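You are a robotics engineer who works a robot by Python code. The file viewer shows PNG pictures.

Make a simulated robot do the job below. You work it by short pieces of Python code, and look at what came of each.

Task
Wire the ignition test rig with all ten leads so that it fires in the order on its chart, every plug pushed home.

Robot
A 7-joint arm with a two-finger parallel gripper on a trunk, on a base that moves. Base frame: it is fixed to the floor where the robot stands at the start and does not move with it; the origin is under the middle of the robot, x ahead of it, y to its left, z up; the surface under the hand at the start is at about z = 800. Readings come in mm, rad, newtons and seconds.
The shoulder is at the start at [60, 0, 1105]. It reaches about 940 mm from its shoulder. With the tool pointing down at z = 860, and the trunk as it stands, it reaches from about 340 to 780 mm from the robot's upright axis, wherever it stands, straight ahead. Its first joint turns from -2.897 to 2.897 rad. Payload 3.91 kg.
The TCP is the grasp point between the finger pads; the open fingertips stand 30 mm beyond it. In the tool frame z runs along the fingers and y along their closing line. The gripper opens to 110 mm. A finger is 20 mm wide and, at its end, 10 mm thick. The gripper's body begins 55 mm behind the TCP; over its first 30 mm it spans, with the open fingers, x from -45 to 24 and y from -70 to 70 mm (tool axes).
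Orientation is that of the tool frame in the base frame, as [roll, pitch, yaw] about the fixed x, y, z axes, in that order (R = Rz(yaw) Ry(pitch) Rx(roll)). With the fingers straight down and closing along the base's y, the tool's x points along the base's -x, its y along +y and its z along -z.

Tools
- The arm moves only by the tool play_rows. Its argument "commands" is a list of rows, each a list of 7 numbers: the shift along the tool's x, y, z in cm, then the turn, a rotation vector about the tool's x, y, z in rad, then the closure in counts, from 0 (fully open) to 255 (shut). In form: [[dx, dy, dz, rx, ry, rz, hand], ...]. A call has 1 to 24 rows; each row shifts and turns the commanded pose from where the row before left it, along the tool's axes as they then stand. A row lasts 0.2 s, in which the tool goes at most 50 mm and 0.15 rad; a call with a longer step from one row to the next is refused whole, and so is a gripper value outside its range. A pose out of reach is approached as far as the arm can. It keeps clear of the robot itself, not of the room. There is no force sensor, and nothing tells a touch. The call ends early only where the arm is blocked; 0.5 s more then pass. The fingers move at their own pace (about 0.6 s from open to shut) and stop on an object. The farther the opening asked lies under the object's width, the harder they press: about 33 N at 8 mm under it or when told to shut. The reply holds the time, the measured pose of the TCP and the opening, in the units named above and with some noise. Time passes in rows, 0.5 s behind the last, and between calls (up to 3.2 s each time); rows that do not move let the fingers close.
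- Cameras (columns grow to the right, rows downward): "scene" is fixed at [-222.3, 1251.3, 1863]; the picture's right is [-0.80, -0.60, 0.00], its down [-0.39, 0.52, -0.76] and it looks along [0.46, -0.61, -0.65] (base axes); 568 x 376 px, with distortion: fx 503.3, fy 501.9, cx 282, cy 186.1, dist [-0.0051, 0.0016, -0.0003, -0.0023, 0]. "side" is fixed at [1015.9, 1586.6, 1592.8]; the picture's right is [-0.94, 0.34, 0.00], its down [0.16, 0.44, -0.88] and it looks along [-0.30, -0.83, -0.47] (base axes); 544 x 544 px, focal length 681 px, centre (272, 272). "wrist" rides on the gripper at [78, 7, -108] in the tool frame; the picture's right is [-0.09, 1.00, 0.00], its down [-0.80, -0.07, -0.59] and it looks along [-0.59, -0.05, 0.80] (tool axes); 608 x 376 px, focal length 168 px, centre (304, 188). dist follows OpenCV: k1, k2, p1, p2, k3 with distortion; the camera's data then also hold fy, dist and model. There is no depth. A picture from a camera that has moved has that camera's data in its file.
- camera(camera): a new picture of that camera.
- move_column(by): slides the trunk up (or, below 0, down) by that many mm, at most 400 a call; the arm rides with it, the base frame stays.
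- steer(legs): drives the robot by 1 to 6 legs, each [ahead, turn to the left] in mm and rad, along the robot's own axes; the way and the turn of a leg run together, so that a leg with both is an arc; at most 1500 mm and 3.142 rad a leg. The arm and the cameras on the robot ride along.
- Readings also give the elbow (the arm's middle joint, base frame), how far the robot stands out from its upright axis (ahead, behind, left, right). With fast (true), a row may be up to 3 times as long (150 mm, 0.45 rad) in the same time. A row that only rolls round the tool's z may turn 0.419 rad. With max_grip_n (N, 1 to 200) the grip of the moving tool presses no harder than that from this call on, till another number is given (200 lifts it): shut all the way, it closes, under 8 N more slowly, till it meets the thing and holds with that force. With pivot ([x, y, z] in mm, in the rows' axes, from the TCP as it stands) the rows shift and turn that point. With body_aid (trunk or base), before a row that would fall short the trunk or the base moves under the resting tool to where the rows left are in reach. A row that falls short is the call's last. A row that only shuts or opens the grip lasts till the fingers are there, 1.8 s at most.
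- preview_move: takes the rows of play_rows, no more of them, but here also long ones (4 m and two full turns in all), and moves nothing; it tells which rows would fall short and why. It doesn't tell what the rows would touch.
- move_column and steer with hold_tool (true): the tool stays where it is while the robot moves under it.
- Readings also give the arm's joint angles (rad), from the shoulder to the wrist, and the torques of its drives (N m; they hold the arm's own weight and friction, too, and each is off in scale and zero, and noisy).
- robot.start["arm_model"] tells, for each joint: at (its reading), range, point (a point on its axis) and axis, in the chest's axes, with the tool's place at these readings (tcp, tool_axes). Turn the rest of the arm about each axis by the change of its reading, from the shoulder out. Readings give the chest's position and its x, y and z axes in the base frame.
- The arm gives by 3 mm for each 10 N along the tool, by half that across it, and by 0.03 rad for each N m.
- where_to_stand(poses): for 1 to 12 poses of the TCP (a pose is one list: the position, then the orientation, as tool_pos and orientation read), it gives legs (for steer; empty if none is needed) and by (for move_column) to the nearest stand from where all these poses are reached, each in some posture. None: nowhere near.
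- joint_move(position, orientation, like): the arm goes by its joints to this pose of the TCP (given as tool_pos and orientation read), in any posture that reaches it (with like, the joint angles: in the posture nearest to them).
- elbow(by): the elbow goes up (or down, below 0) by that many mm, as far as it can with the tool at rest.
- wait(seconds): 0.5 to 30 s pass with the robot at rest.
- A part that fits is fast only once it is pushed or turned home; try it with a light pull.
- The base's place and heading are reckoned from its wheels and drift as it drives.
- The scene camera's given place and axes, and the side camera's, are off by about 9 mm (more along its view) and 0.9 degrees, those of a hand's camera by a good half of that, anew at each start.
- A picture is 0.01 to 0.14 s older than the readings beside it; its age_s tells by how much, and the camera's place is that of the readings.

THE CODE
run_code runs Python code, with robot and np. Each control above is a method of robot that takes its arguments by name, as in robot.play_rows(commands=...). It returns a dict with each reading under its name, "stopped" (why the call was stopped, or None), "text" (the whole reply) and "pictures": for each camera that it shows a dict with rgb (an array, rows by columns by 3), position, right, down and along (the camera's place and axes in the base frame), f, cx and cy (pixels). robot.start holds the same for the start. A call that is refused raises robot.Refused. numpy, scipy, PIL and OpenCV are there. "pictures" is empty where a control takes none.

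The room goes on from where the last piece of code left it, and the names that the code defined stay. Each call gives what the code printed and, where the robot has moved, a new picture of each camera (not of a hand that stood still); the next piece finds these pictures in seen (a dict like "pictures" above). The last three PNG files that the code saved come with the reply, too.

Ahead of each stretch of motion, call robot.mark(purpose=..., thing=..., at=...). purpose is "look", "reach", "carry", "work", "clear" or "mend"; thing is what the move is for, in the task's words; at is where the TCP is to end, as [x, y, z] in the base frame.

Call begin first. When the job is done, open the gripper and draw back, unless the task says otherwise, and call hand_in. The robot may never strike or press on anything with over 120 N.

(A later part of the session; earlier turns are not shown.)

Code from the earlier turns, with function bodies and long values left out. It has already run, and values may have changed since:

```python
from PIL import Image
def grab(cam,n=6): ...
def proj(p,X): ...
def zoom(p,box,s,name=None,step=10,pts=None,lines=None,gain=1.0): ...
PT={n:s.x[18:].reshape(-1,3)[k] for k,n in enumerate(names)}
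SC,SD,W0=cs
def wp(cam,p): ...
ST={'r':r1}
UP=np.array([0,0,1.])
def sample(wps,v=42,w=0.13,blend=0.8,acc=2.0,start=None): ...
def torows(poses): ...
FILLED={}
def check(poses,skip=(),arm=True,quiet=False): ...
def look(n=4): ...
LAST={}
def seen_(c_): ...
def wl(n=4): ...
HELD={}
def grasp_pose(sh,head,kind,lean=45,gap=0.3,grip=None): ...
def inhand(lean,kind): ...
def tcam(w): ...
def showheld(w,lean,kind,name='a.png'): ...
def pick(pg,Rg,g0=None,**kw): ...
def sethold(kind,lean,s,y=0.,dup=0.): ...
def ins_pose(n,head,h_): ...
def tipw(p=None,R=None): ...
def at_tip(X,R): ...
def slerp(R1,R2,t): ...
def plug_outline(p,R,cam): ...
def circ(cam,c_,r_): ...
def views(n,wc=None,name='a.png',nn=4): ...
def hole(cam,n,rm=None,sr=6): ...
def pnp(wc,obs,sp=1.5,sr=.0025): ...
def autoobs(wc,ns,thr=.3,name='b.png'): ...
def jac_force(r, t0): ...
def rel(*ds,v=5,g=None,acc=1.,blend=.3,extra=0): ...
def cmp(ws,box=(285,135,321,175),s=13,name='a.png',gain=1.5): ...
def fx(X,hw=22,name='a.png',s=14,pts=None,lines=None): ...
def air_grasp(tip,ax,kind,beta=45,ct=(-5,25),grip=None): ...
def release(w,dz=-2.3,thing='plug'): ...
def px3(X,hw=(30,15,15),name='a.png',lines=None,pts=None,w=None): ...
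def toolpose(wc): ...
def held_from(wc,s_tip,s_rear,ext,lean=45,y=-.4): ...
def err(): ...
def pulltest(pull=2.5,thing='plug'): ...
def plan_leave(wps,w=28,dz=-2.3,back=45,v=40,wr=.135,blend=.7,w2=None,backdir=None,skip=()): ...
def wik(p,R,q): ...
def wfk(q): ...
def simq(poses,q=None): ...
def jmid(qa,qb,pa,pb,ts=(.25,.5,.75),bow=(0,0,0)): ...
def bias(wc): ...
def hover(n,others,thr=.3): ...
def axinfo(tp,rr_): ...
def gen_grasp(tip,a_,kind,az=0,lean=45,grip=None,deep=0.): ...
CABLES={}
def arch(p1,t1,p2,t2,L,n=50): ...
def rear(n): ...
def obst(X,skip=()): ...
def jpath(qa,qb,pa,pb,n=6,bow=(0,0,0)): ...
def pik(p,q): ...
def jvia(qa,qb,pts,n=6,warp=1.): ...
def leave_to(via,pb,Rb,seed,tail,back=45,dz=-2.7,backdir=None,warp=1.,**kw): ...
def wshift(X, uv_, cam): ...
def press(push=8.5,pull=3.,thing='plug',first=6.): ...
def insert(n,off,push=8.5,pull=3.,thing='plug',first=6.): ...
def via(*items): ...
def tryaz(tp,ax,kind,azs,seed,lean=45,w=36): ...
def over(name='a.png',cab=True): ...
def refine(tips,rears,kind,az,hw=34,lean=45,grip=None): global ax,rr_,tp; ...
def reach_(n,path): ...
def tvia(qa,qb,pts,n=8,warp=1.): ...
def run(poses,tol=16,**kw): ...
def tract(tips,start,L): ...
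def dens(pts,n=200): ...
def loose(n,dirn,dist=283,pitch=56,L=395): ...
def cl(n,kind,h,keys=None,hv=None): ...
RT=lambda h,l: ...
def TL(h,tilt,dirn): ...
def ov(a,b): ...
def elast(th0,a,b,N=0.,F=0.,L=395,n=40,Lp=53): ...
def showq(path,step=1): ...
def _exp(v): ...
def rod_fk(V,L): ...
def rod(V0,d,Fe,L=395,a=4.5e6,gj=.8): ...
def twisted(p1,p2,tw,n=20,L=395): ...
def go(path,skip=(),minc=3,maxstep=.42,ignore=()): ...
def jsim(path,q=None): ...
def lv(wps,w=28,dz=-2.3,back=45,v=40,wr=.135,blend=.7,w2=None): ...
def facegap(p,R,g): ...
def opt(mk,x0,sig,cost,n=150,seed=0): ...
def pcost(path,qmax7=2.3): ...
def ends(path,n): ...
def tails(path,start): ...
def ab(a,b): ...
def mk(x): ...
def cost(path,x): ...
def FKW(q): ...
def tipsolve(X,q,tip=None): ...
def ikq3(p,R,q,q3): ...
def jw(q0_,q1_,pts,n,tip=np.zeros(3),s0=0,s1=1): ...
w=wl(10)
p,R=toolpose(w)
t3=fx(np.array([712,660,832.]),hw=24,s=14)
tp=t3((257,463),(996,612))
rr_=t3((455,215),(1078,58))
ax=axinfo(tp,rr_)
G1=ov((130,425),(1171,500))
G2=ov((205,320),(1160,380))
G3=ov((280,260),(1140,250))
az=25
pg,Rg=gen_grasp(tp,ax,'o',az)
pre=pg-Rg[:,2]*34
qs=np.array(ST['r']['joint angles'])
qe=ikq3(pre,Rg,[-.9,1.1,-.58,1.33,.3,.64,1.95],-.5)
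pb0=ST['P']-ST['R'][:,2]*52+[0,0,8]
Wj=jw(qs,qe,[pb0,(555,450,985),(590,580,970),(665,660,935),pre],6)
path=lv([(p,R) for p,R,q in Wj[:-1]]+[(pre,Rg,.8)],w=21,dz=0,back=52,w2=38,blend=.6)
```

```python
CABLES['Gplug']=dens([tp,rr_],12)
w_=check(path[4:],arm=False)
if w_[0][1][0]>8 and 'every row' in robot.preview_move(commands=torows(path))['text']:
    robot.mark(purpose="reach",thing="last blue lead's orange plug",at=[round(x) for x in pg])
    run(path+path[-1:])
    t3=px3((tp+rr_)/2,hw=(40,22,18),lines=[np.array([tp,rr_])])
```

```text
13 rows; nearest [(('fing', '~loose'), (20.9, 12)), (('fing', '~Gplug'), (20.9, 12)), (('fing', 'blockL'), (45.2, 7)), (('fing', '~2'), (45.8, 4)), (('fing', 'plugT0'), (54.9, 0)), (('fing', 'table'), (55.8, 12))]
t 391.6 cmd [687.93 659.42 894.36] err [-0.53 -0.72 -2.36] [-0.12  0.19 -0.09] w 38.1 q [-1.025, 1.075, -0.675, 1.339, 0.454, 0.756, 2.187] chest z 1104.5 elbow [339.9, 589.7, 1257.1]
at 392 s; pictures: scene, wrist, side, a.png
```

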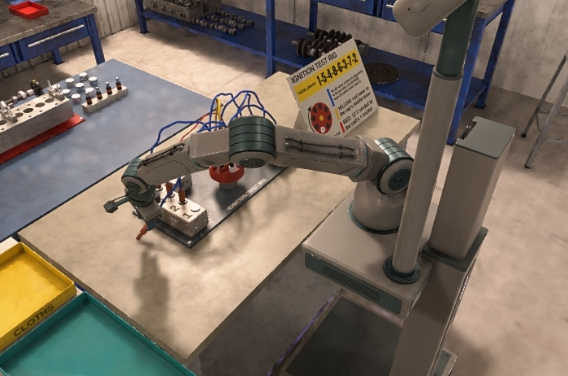

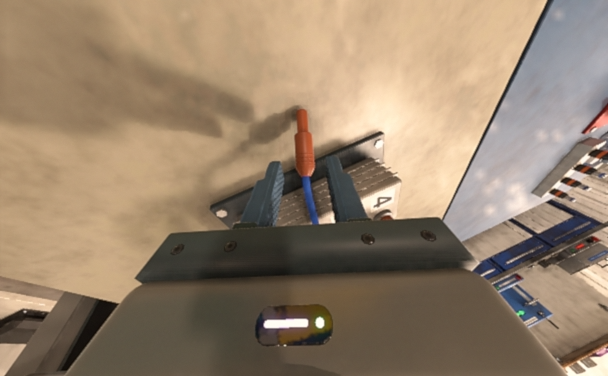

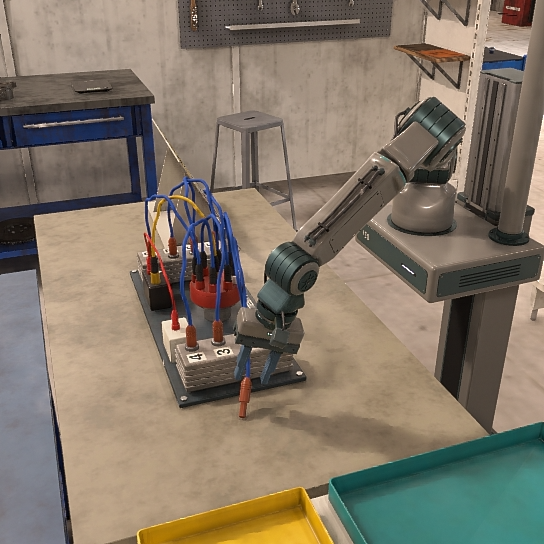

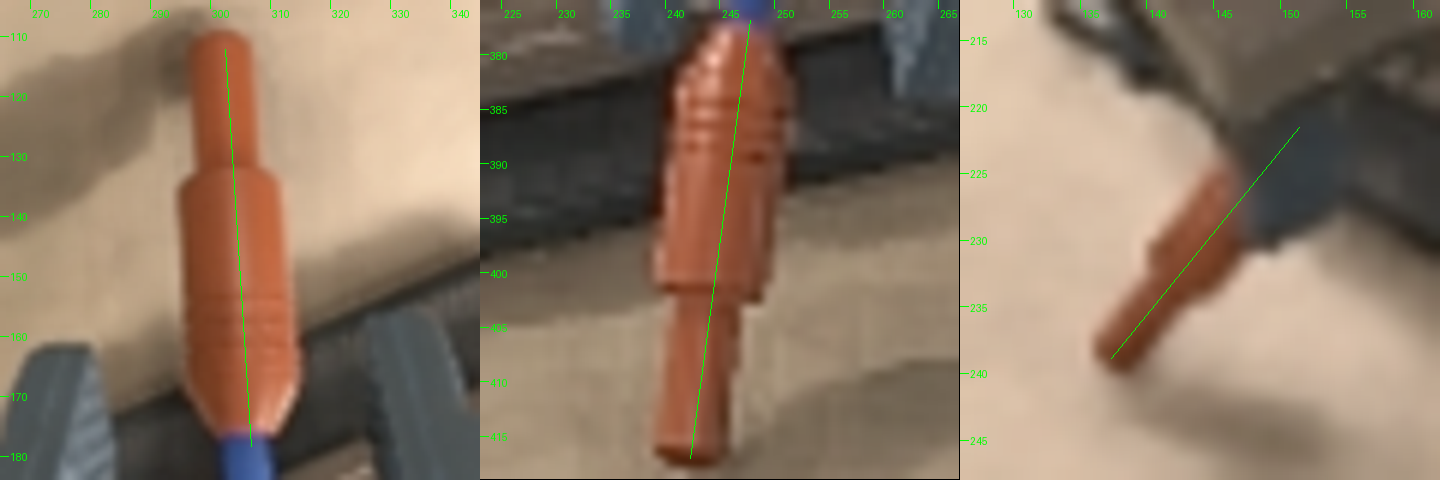

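```python
pg,Rg=refine([(220,43),(690,456),(1112,359)],[(246,434),(749,25)],'o',az,hw=40)
print(pg,Rg[:,2])
del CABLES['Gplug']; Lc=CABLES.pop('loose')
pick(pg,Rg)
w=wl(); showheld(w,45,'o')
```

```text
[720.03 679.63 803.78] [array([0.6, 0.7]), array([0.3, 0.2]), array([-0.1,  0. ])]
[695.83 637.92 855.  ] [array([0.7, 0.4]), array([0.3, 0.3])]
len 70.4 head 59.9 pitch 46.7
dd [-0.4   0.6  -0.36] bias [-0.57 -0.83 -1.7 ]
[697.74 658.2  863.6 ] [ 0.27 -0.13 -0.95]
[(('fing', 'table'), (25.0, 3)), (('fing', 'plate'), (37.5, 5)), (('fing', 'blockL'), (51.5, 4))]
t 393.2 cmd [697.74 658.2  863.6 ] err [-0.84 -0.7  -1.9 ] [-0.18 -0.18 -0.13] w 17.1 q [-0.997, 1.145, -0.661, 1.286, 0.463, 0.742, 2.197] chest z 1104.5 elbow [353.7, 594.8, 1236.1]
torque change [ 0.59  0.19 -0.12 -0.33 -0.05  0.07  0.  ]
at 393 s; pictures: scene, wrist, side, a.png
```

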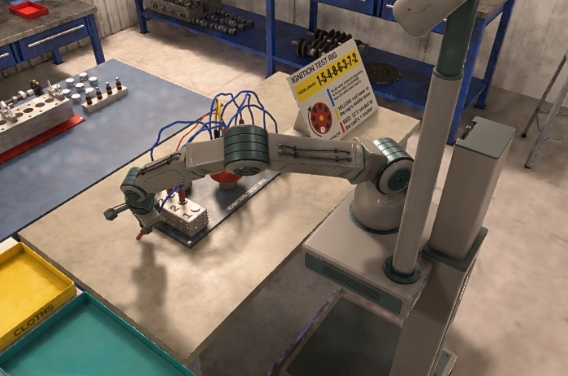

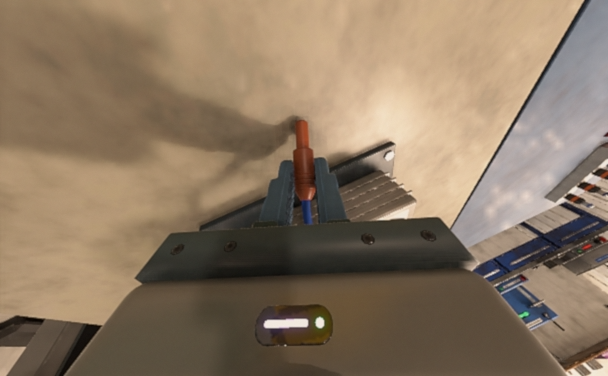

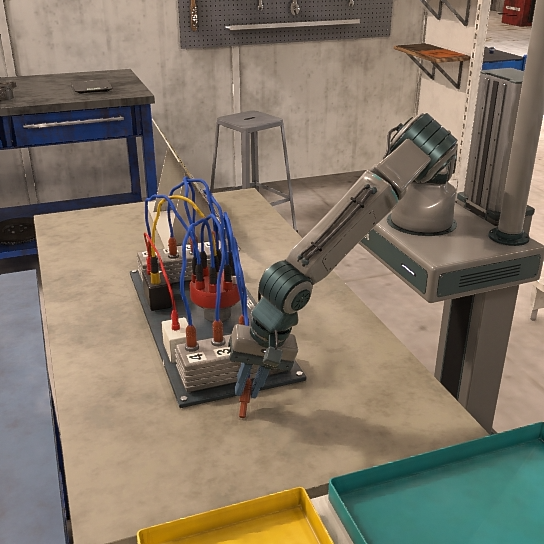

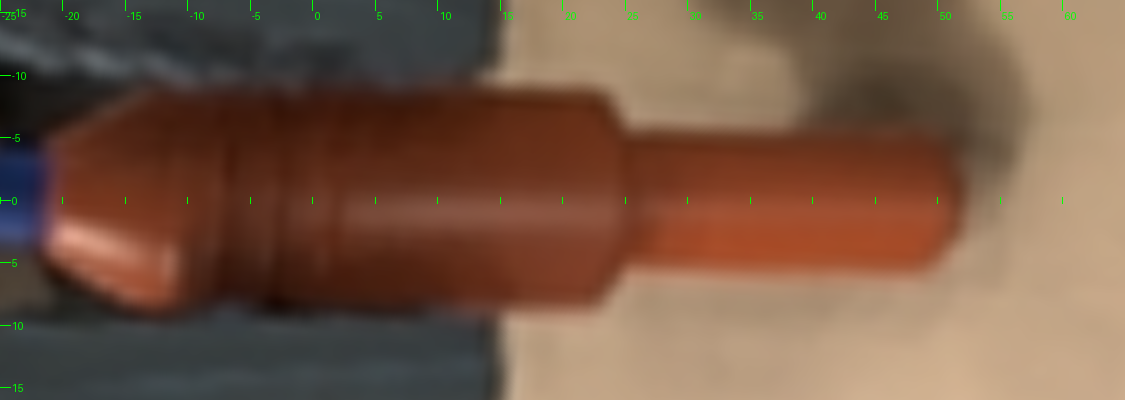

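```python
sethold('o',45,50.9,0.15)
h=-58
X0=ST['P']+ST['R']@HELD['tip']; Rs_=ST['R'].copy(); p_,R_=ins_pose('W1',h,9); W1=PT['W1']; print(X0)
path=sample(via((X0+[-25,-22,58],slerp(Rs_,R_,.33)),((650,595,905),slerp(Rs_,R_,.75)),(W1+[4,8,24],R_,.7))+[(p_,R_,255,.4)],v=36,blend=.7)
print(np.array([p+R@HELD['tip'] for p,R,_ in path]).round())
if go(path,skip=('W1',),minc=10):
    robot.mark(purpose="carry",thing="last blue lead's orange plug to well 1",at=[round(x) for x in p_])
    run(path+path[-1:])
    off=hover('W1',[],thr=.5)
    over('c.png',cab=False)
```

```text
[720.92 681.64 804.3 ]
[[718. 680. 810.]
 [711. 673. 826.]
 [701. 664. 848.]
 [689. 651. 866.]
 [676. 633. 879.]
 [662. 613. 892.]
 [650. 594. 901.]
 [639. 574. 903.]
 [629. 556. 901.]
 [621. 541. 895.]
 [618. 535. 888.]
 [617. 533. 885.]]
12 rows; nearest [(('fing', '~2'), (27.1, 9)), (('fing', 'plugW2'), (28.5, 11)), (('fing', 'table'), (34.6, 0)), (('fing', 'plate'), (39.5, 0)), (('fing', 'blockL'), (44.7, 3)), (('fing', 'W2'), (53.5, 11))]
 q end [-1.34  0.99 -0.88  1.72 -0.1   0.81  1.81  0.02  0.  ] 
 min [-1.34  0.98 -0.88  1.28 -0.1   0.77  1.81  0.    0.  ] 
 max [-1.    1.13 -0.67  1.72  0.44  0.96  2.18  0.02  0.  ]  max step [0.05 0.03 0.03 0.07 0.07 0.07 0.06]
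OK 0.07 0.0
t 396.0 cmd [606.62 549.1  950.5 ] err [-0.02 -2.1  -2.8 ] [-0.01  0.07  0.03] w 17.1 q [-1.337, 0.997, -0.874, 1.723, -0.099, 0.805, 1.815] chest z 1104.5 elbow [242.6, 619.3, 1292.5]
tip est [-0.6  -1.23  7.44]
pnp shift [ 0.46  1.03 -1.06  0.03  0.    0.02] sd [0.81 1.24 0.96] res {'W1': (0.0, -0.1)}
tip off [-0.1  -0.12  6.3 ] axis tilt [-0.01 -0.01]
at 396 s; pictures: scene, wrist, side, a.png, b.png, c.png
```

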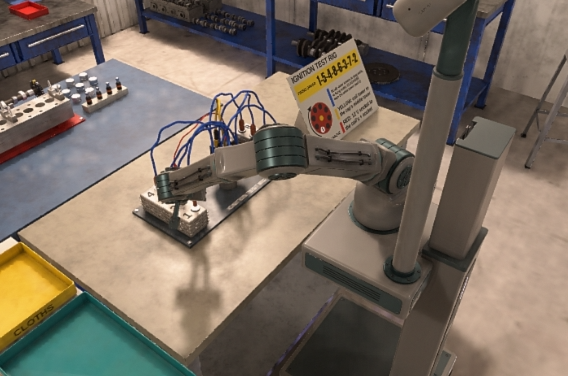

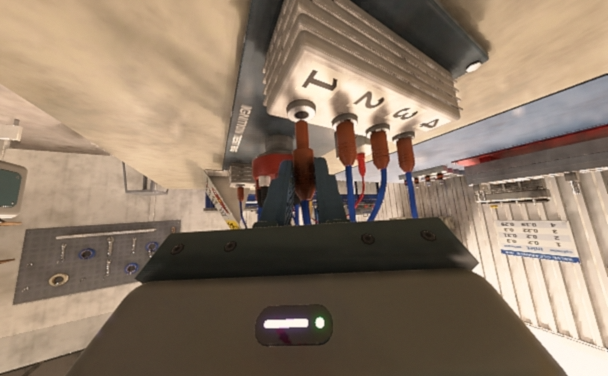

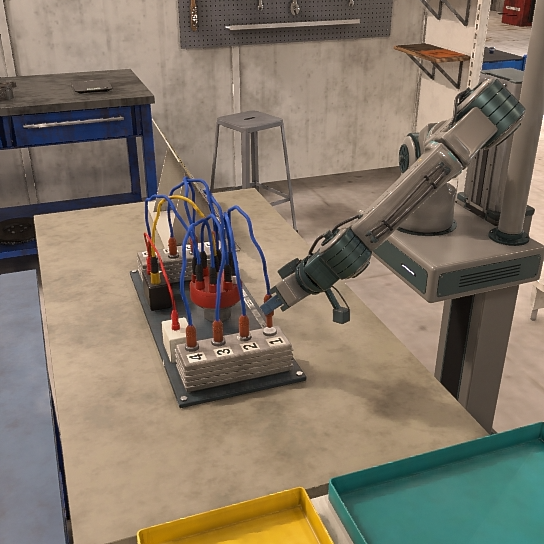

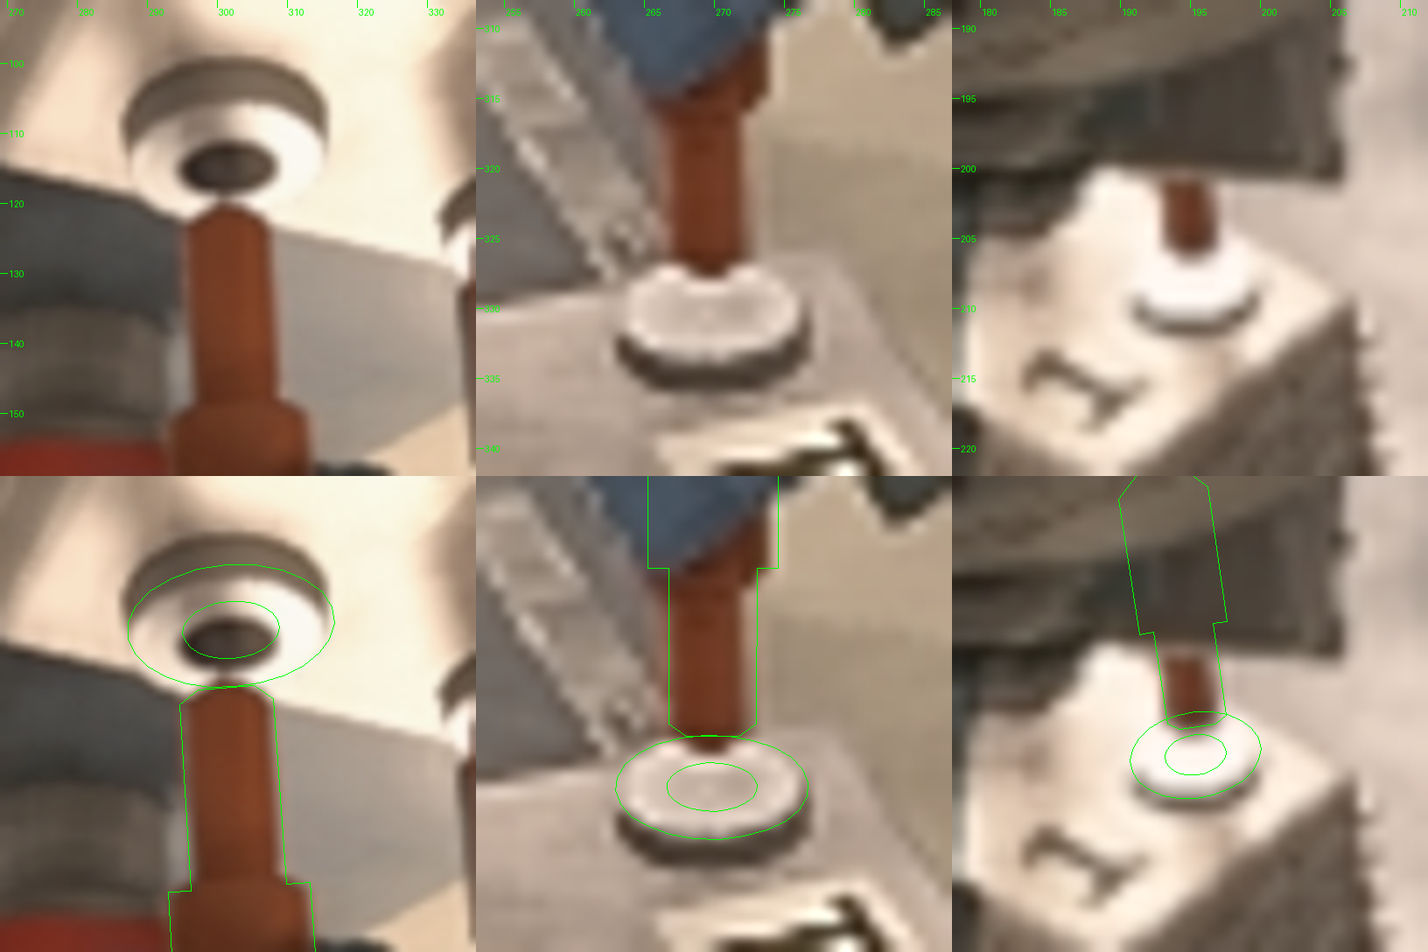

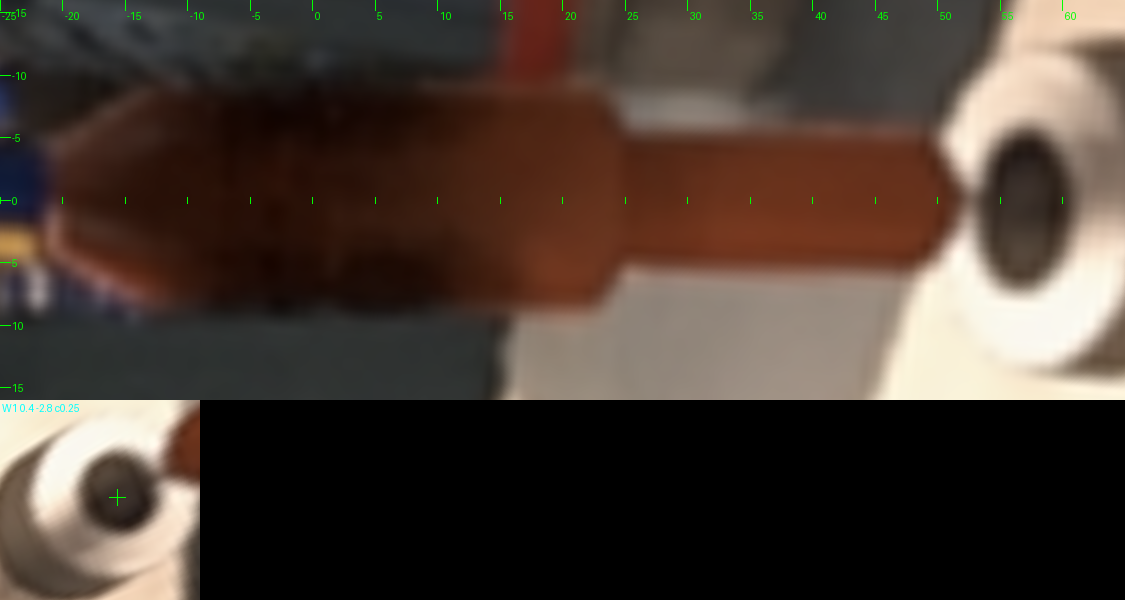

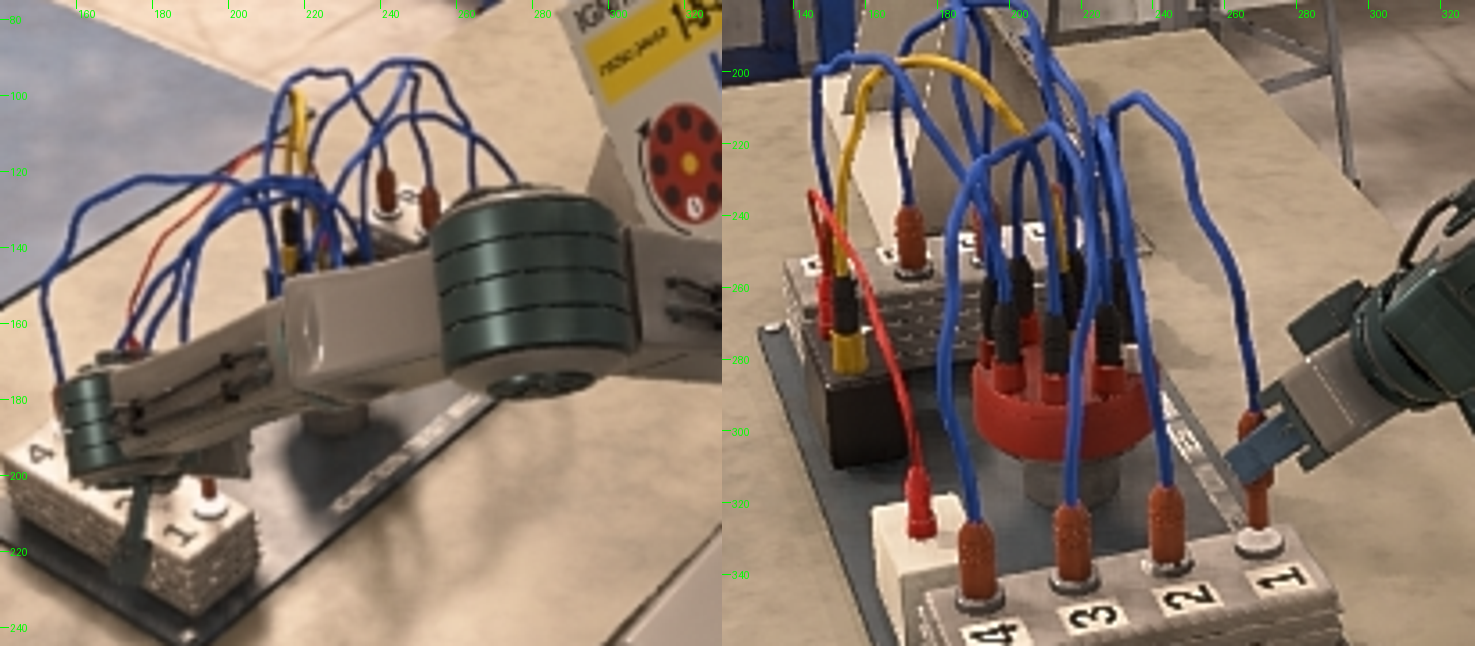

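```python
off=np.array([-.15,-1.1,6.2])
insert('W1',off,push=9.5,pull=1.9,thing="last blue lead's orange plug in well 1",first=7)
```

```text
t 397.6 cmd [606.77 550.2  937.3 ] err [ 0.03 -0.6  -2.6 ] [-0.16 -0.02 -0.08] w 17.1 q [-1.332, 1.025, -0.864, 1.716, -0.089, 0.789, 1.827] chest z 1104.5 elbow [246.1, 622.6, 1280.5]
entered: err change [0.05 1.5  0.2 ] force [ 0.64 -0.21 -0.14]
t 399.5 cmd [608.02 548.19 907.5 ] err [-2.82  1.51  6.5 ] [-0.67 -0.73  0.08] w 17.1 q [-1.328, 1.075, -0.852, 1.705, -0.08, 0.766, 1.852] chest z 1104.7 elbow [249.7, 634.5, 1264.4]
pressed: give 9.6 force [-1.96  3.25 24.92]
t 400.6 cmd [606.77 550.2  919.  ] err [-1.17 -0.9  -4.5 ] [-0.16 -0.13  0.12] w 17.0 q [-1.325, 1.059, -0.848, 1.712, -0.075, 0.764, 1.843] chest z 1104.4 elbow [250.2, 630.5, 1270.0]
pull: hand rose 0.5 give -1.4 force [ 0.55  2.43 -3.05]
at 401 s; pictures: scene, wrist, side, a.png
```

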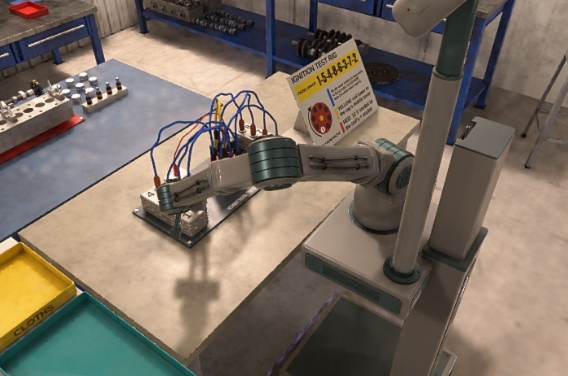

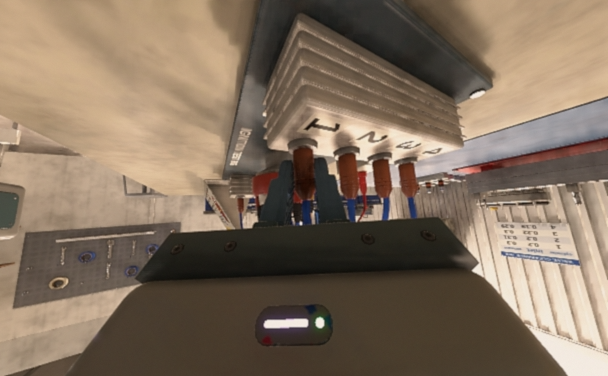

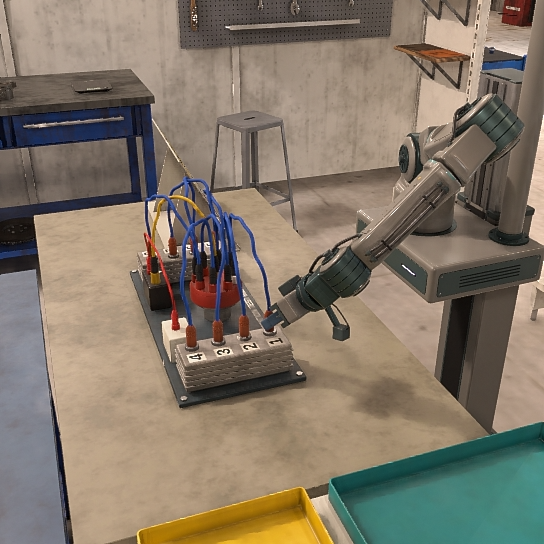

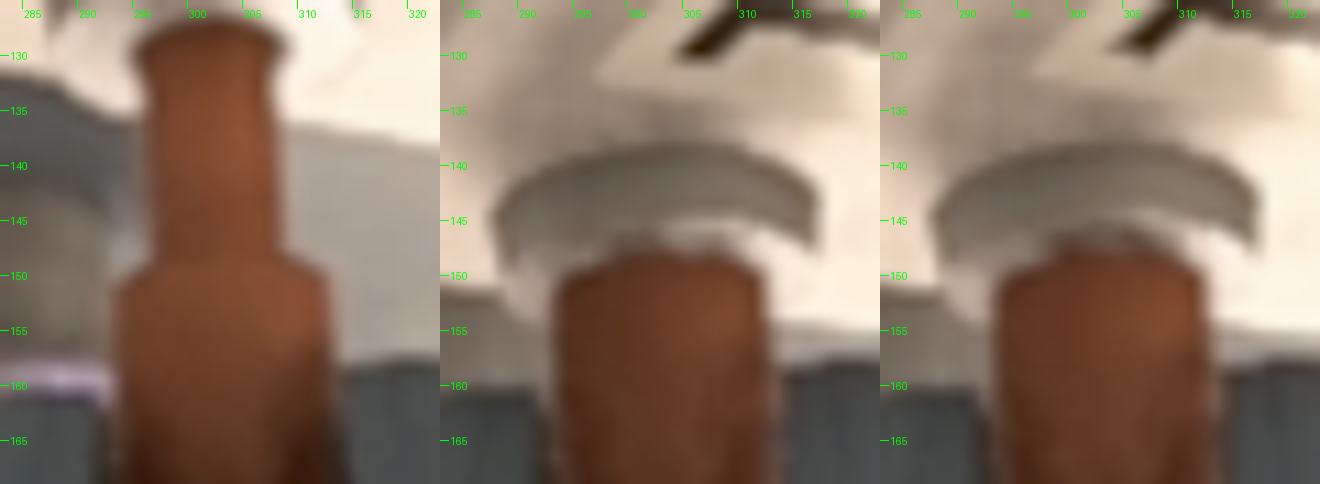

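```python
release(32,-2.0,thing="last blue lead's orange plug")
FILLED['W1']=(9,45)
w=wl(10); zoom(w,(275,125,425,205),9,'a.png',gain=1.3)
seen_('side'); zoom(wp(SD,grab('side',10)),(180,300,290,360),12,'b.png',gain=1.1)
```

```text
t 401.3 cmd [606.77 550.2  917.  ] err [-1.67 -1.7  -1.8 ] [-0.21 -0.16  0.06] w 32.1 q [-1.325, 1.059, -0.85, 1.716, -0.077, 0.763, 1.841] chest z 1104.8 elbow [246.6, 628.3, 1268.4]
at 401 s; pictures: scene, wrist, side, a.png, b.png
```

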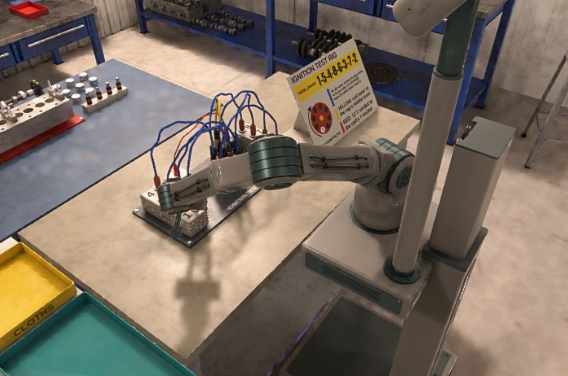

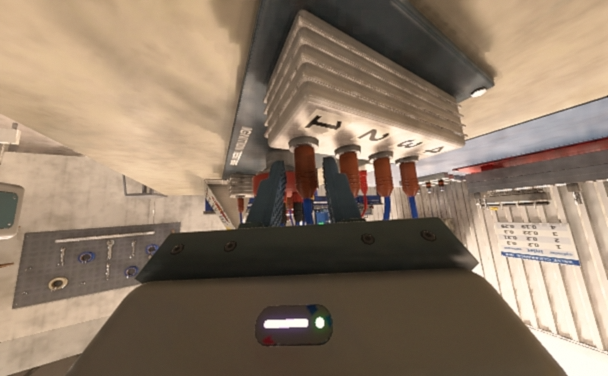

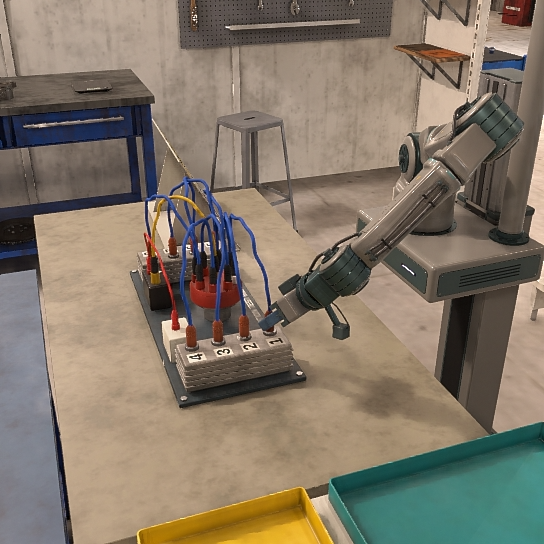

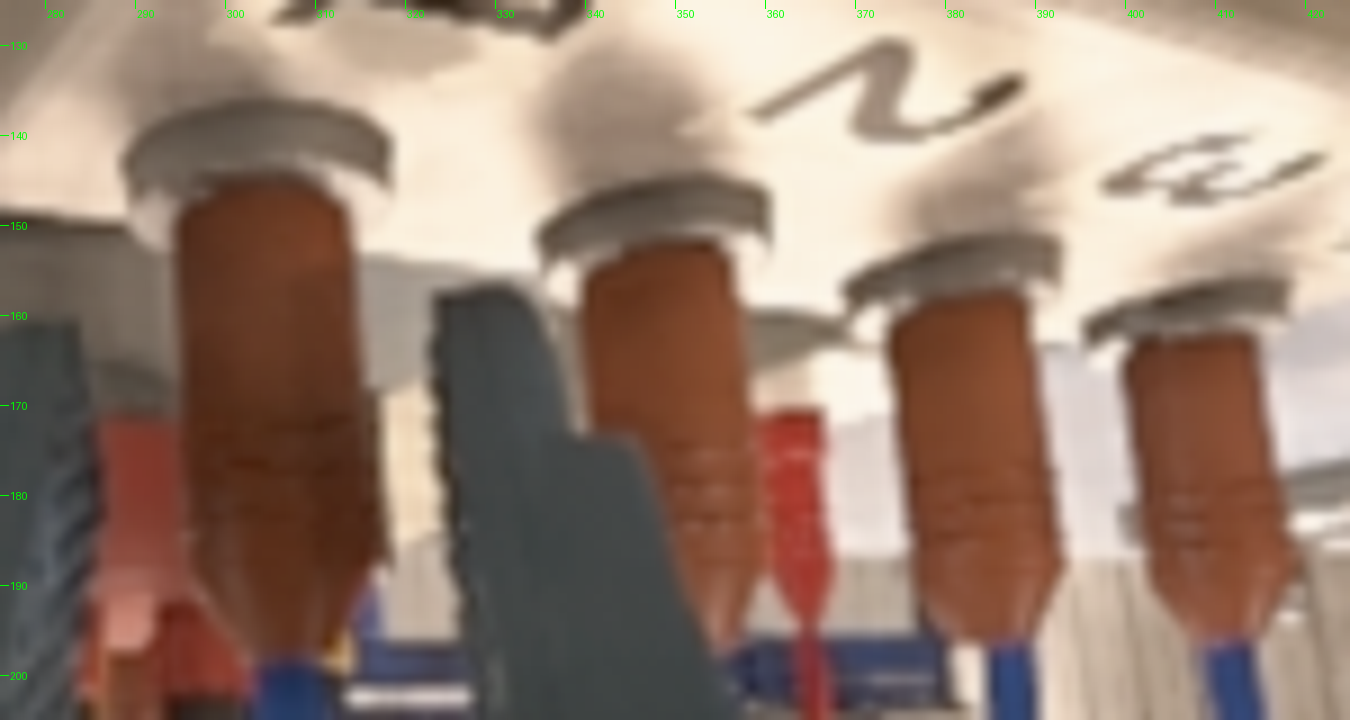

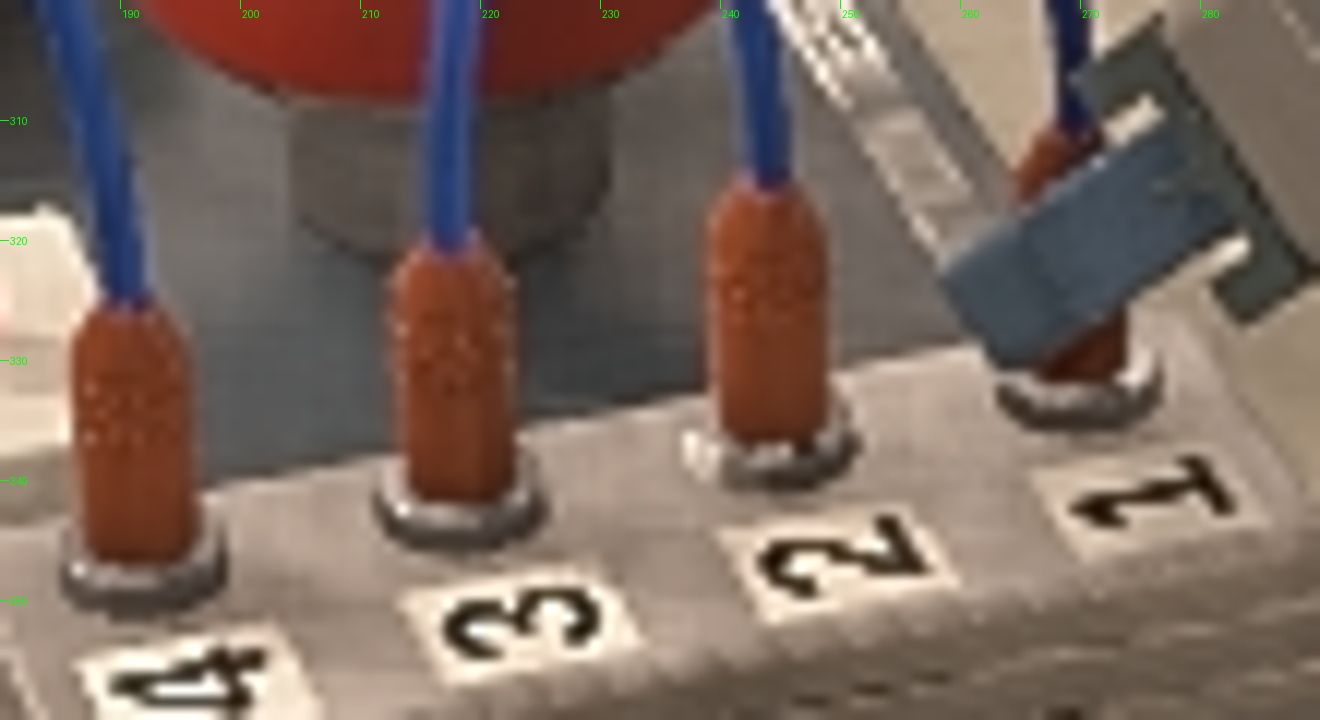

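```python
CABLES['1']=arch(rear('T0'),UP,rear('W1'),UP,395,40)
pe=np.array([410,690,1010.]); Re=RT(-45,45)
path=lv([(pe,Re)],w=32,dz=0,back=55,w2=110,blend=.7)
if go(path,skip=('W1',)):
    robot.mark(purpose="clear",thing="ignition test rig",at=[410,690,1010])
    run(path)
    sc=grab('scene',12); sd=grab('side',12); w=wl(8)
    zoom(wp(SC,sc),(130,80,310,250),6.5,'a.png',step=20,gain=1.15)
    zoom(wp(SD,sd),(120,165,320,415),5,'b.png',step=20,gain=1.15)
    zoom(w,(150,60,460,230),4.5,'c.png',step=20,gain=1.15)
```

```text
10 rows; nearest [(('fing', 'plugW1'), (6.5, 0)), (('fing', '~1'), (13.4, 0)), (('fing', 'plugW2'), (20.2, 0)), (('fing', 'blockL'), (21.7, 0)), (('fing', '~2'), (28.7, 0)), (('fing', 'W2'), (31.2, 0))]
 q end [-1.85  0.84 -0.89  1.77 -0.14  1.05  1.97  0.    0.  ] 
 min [-1.85  0.84 -0.9   1.69 -0.14  0.79  1.84  0.    0.  ] 
 max [-1.33  1.05 -0.85  1.78 -0.08  1.05  1.97  0.01  0.  ]  max step [0.08 0.03 0.01 0.03 0.01 0.05 0.02]
OK 0.08 0.0
t 403.8 cmd [ 410.  690. 1010.] err [-1.3  0.4 -1.2] [ 0.01 -0.14 -0.08] w 110.0 q [-1.852, 0.843, -0.892, 1.773, -0.138, 1.042, 1.972] chest z 1104.7 elbow [84.0, 593.8, 1342.5]
at 404 s; pictures: scene, wrist, side, a.png, b.png, c.png
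```

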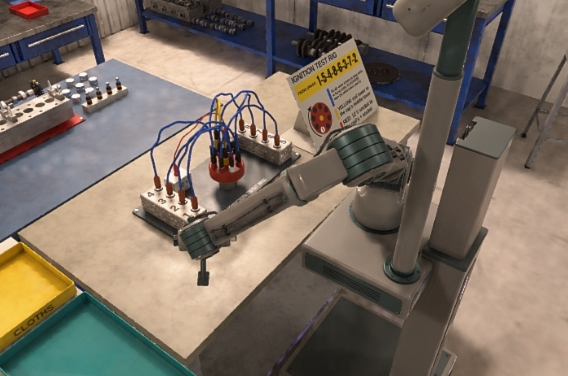

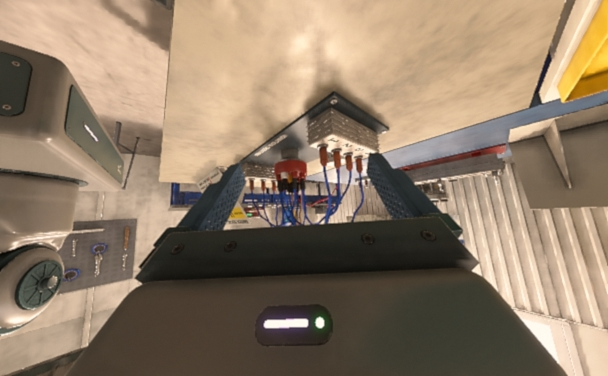

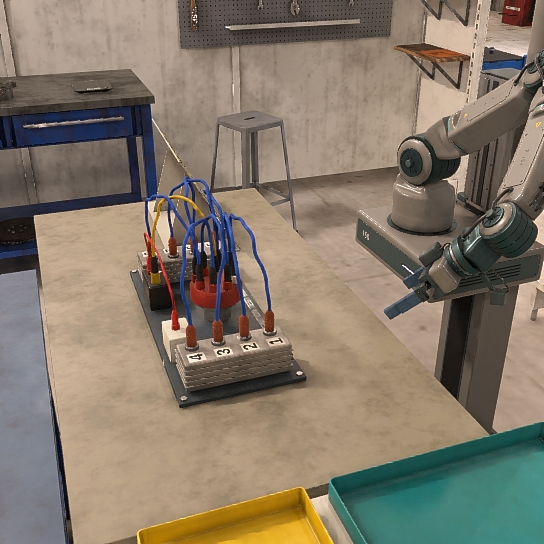

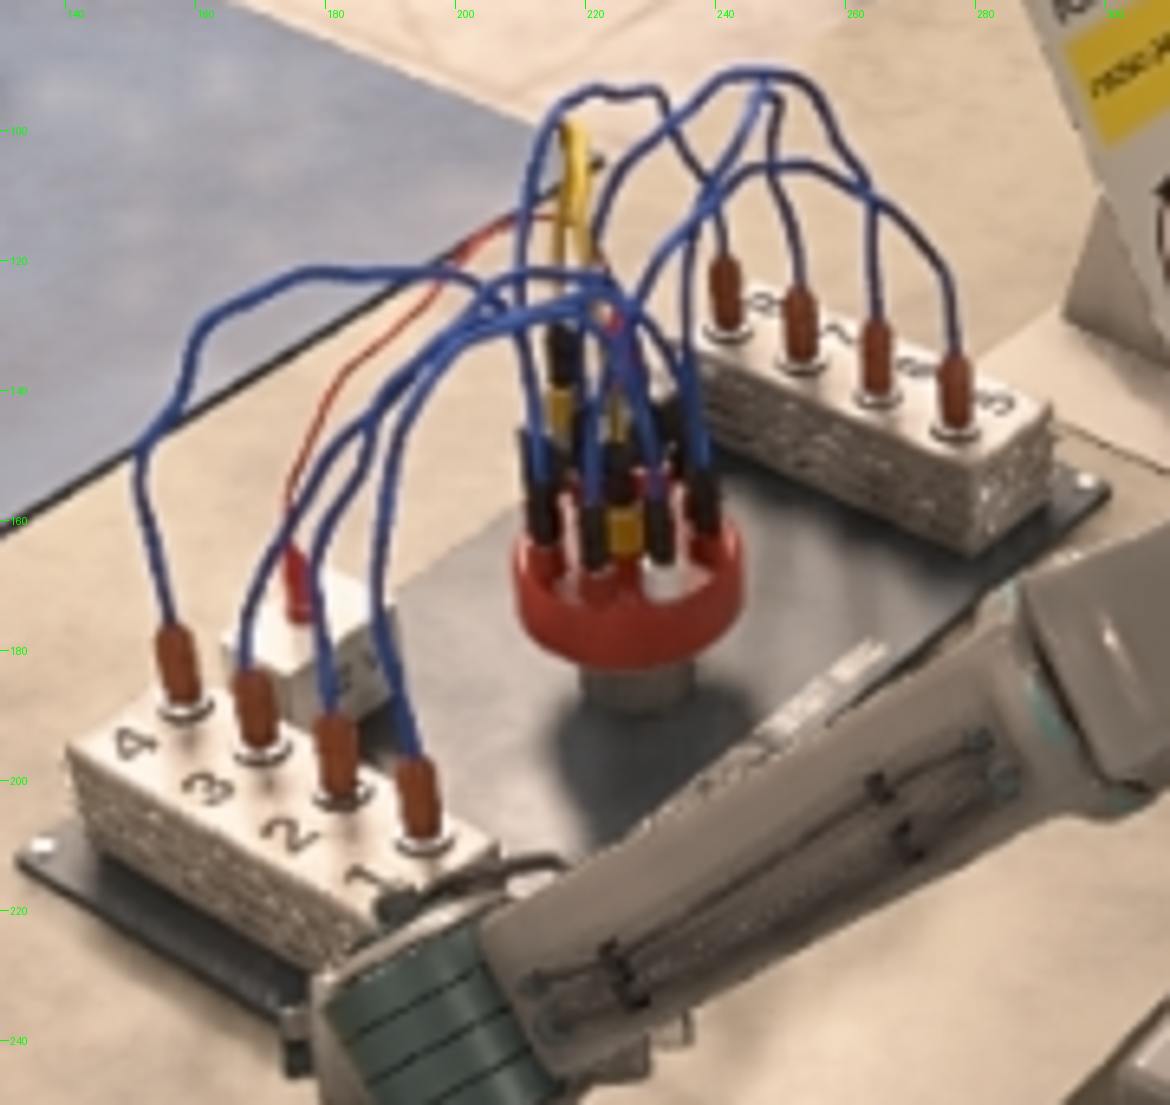

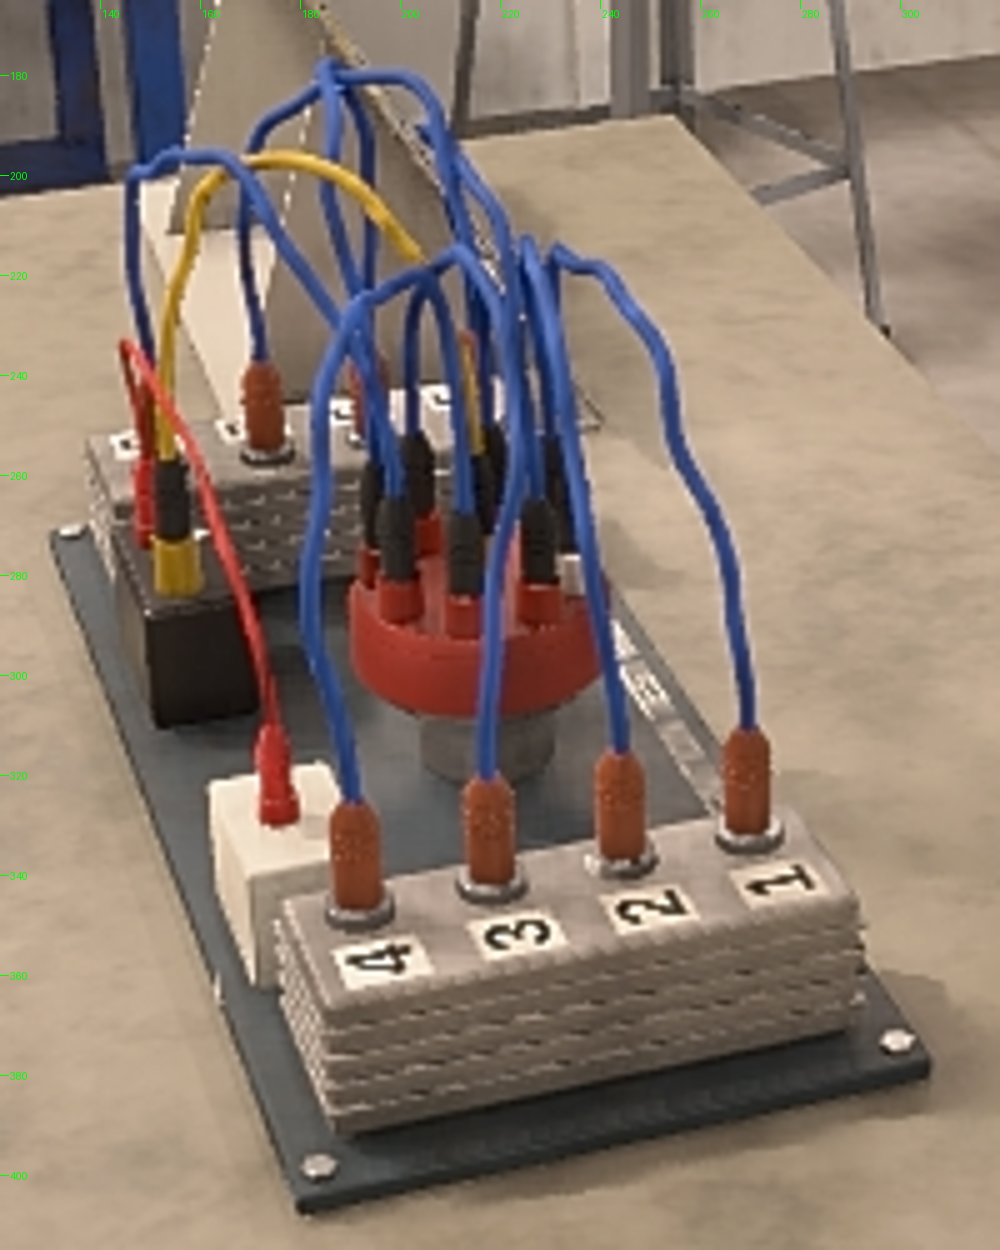

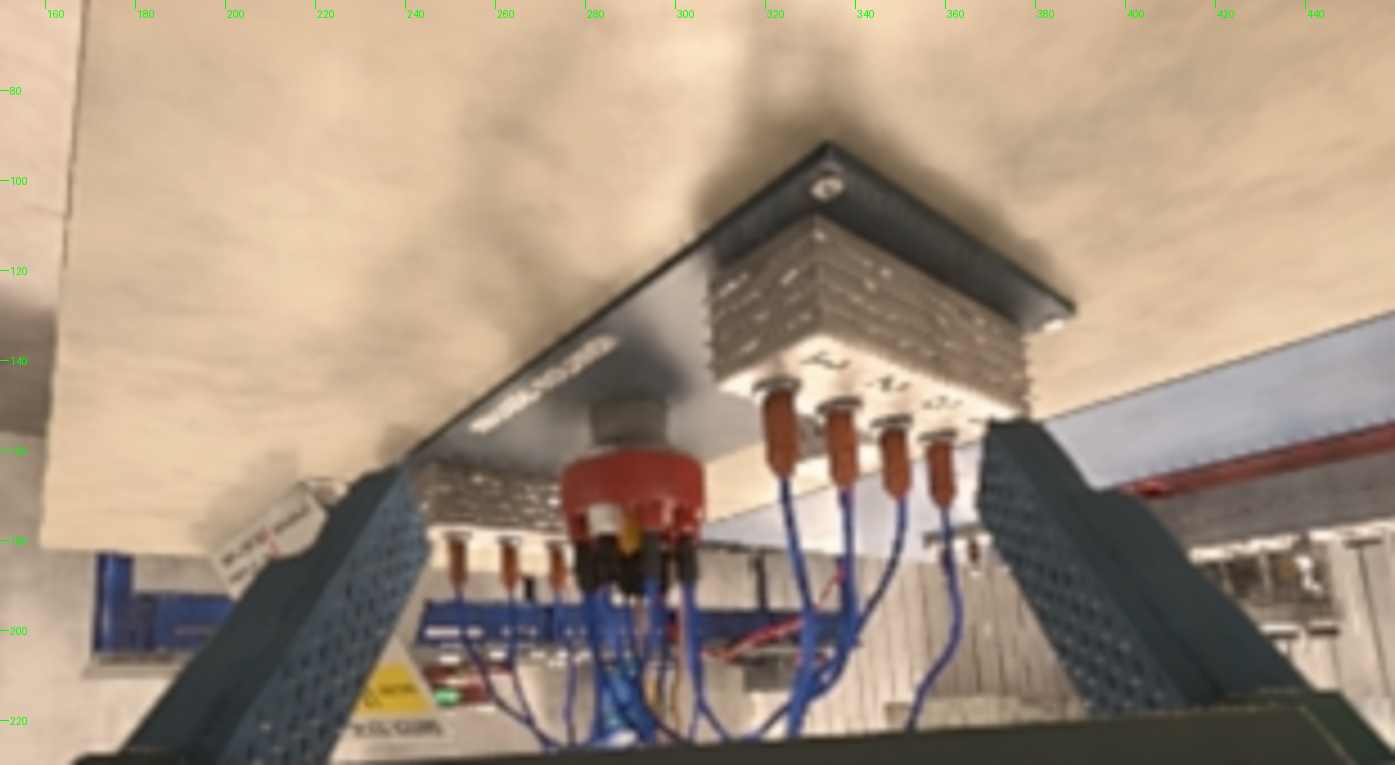

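```python
cc=PT['TC']
print([(n,round(np.degrees(np.arctan2(*(PT[n]-cc)[1::-1])))) for n in ['T%d'%i for i in range(8)]], len(FILLED))
pts=np.array([rear(n) for n in FILLED])
A=zoom(wp(SC,sc),(145,112,290,215),9,step=20,gain=1.3,pts=proj(SC,pts)); A.save('a.png')
B=zoom(wp(SD,sd),(135,230,285,352),8.5,step=20,gain=1.3,pts=proj(SD,pts)); B.save('b.png')
s0=robot.start['pictures']['scene']['rgb']; s1=robot.start['pictures']['side']['rgb']
im=Image.new('RGB',(1136,920)); im.paste(Image.fromarray(s0),(0,0)); im.paste(Image.fromarray(sc['rgb']),(568,0)); im.paste(Image.fromarray(s1),(0,376)); im.paste(Image.fromarray(sd['rgb']),(568,376)); im.save('c.png')
```

```text
[('T0', 158), ('T1', 113), ('T2', 68), ('T3', 23), ('T4', -22), ('T5', -67), ('T6', -112), ('T7', -157)] 20
at 404 s; pictures: a.png, b.png, c.png
```

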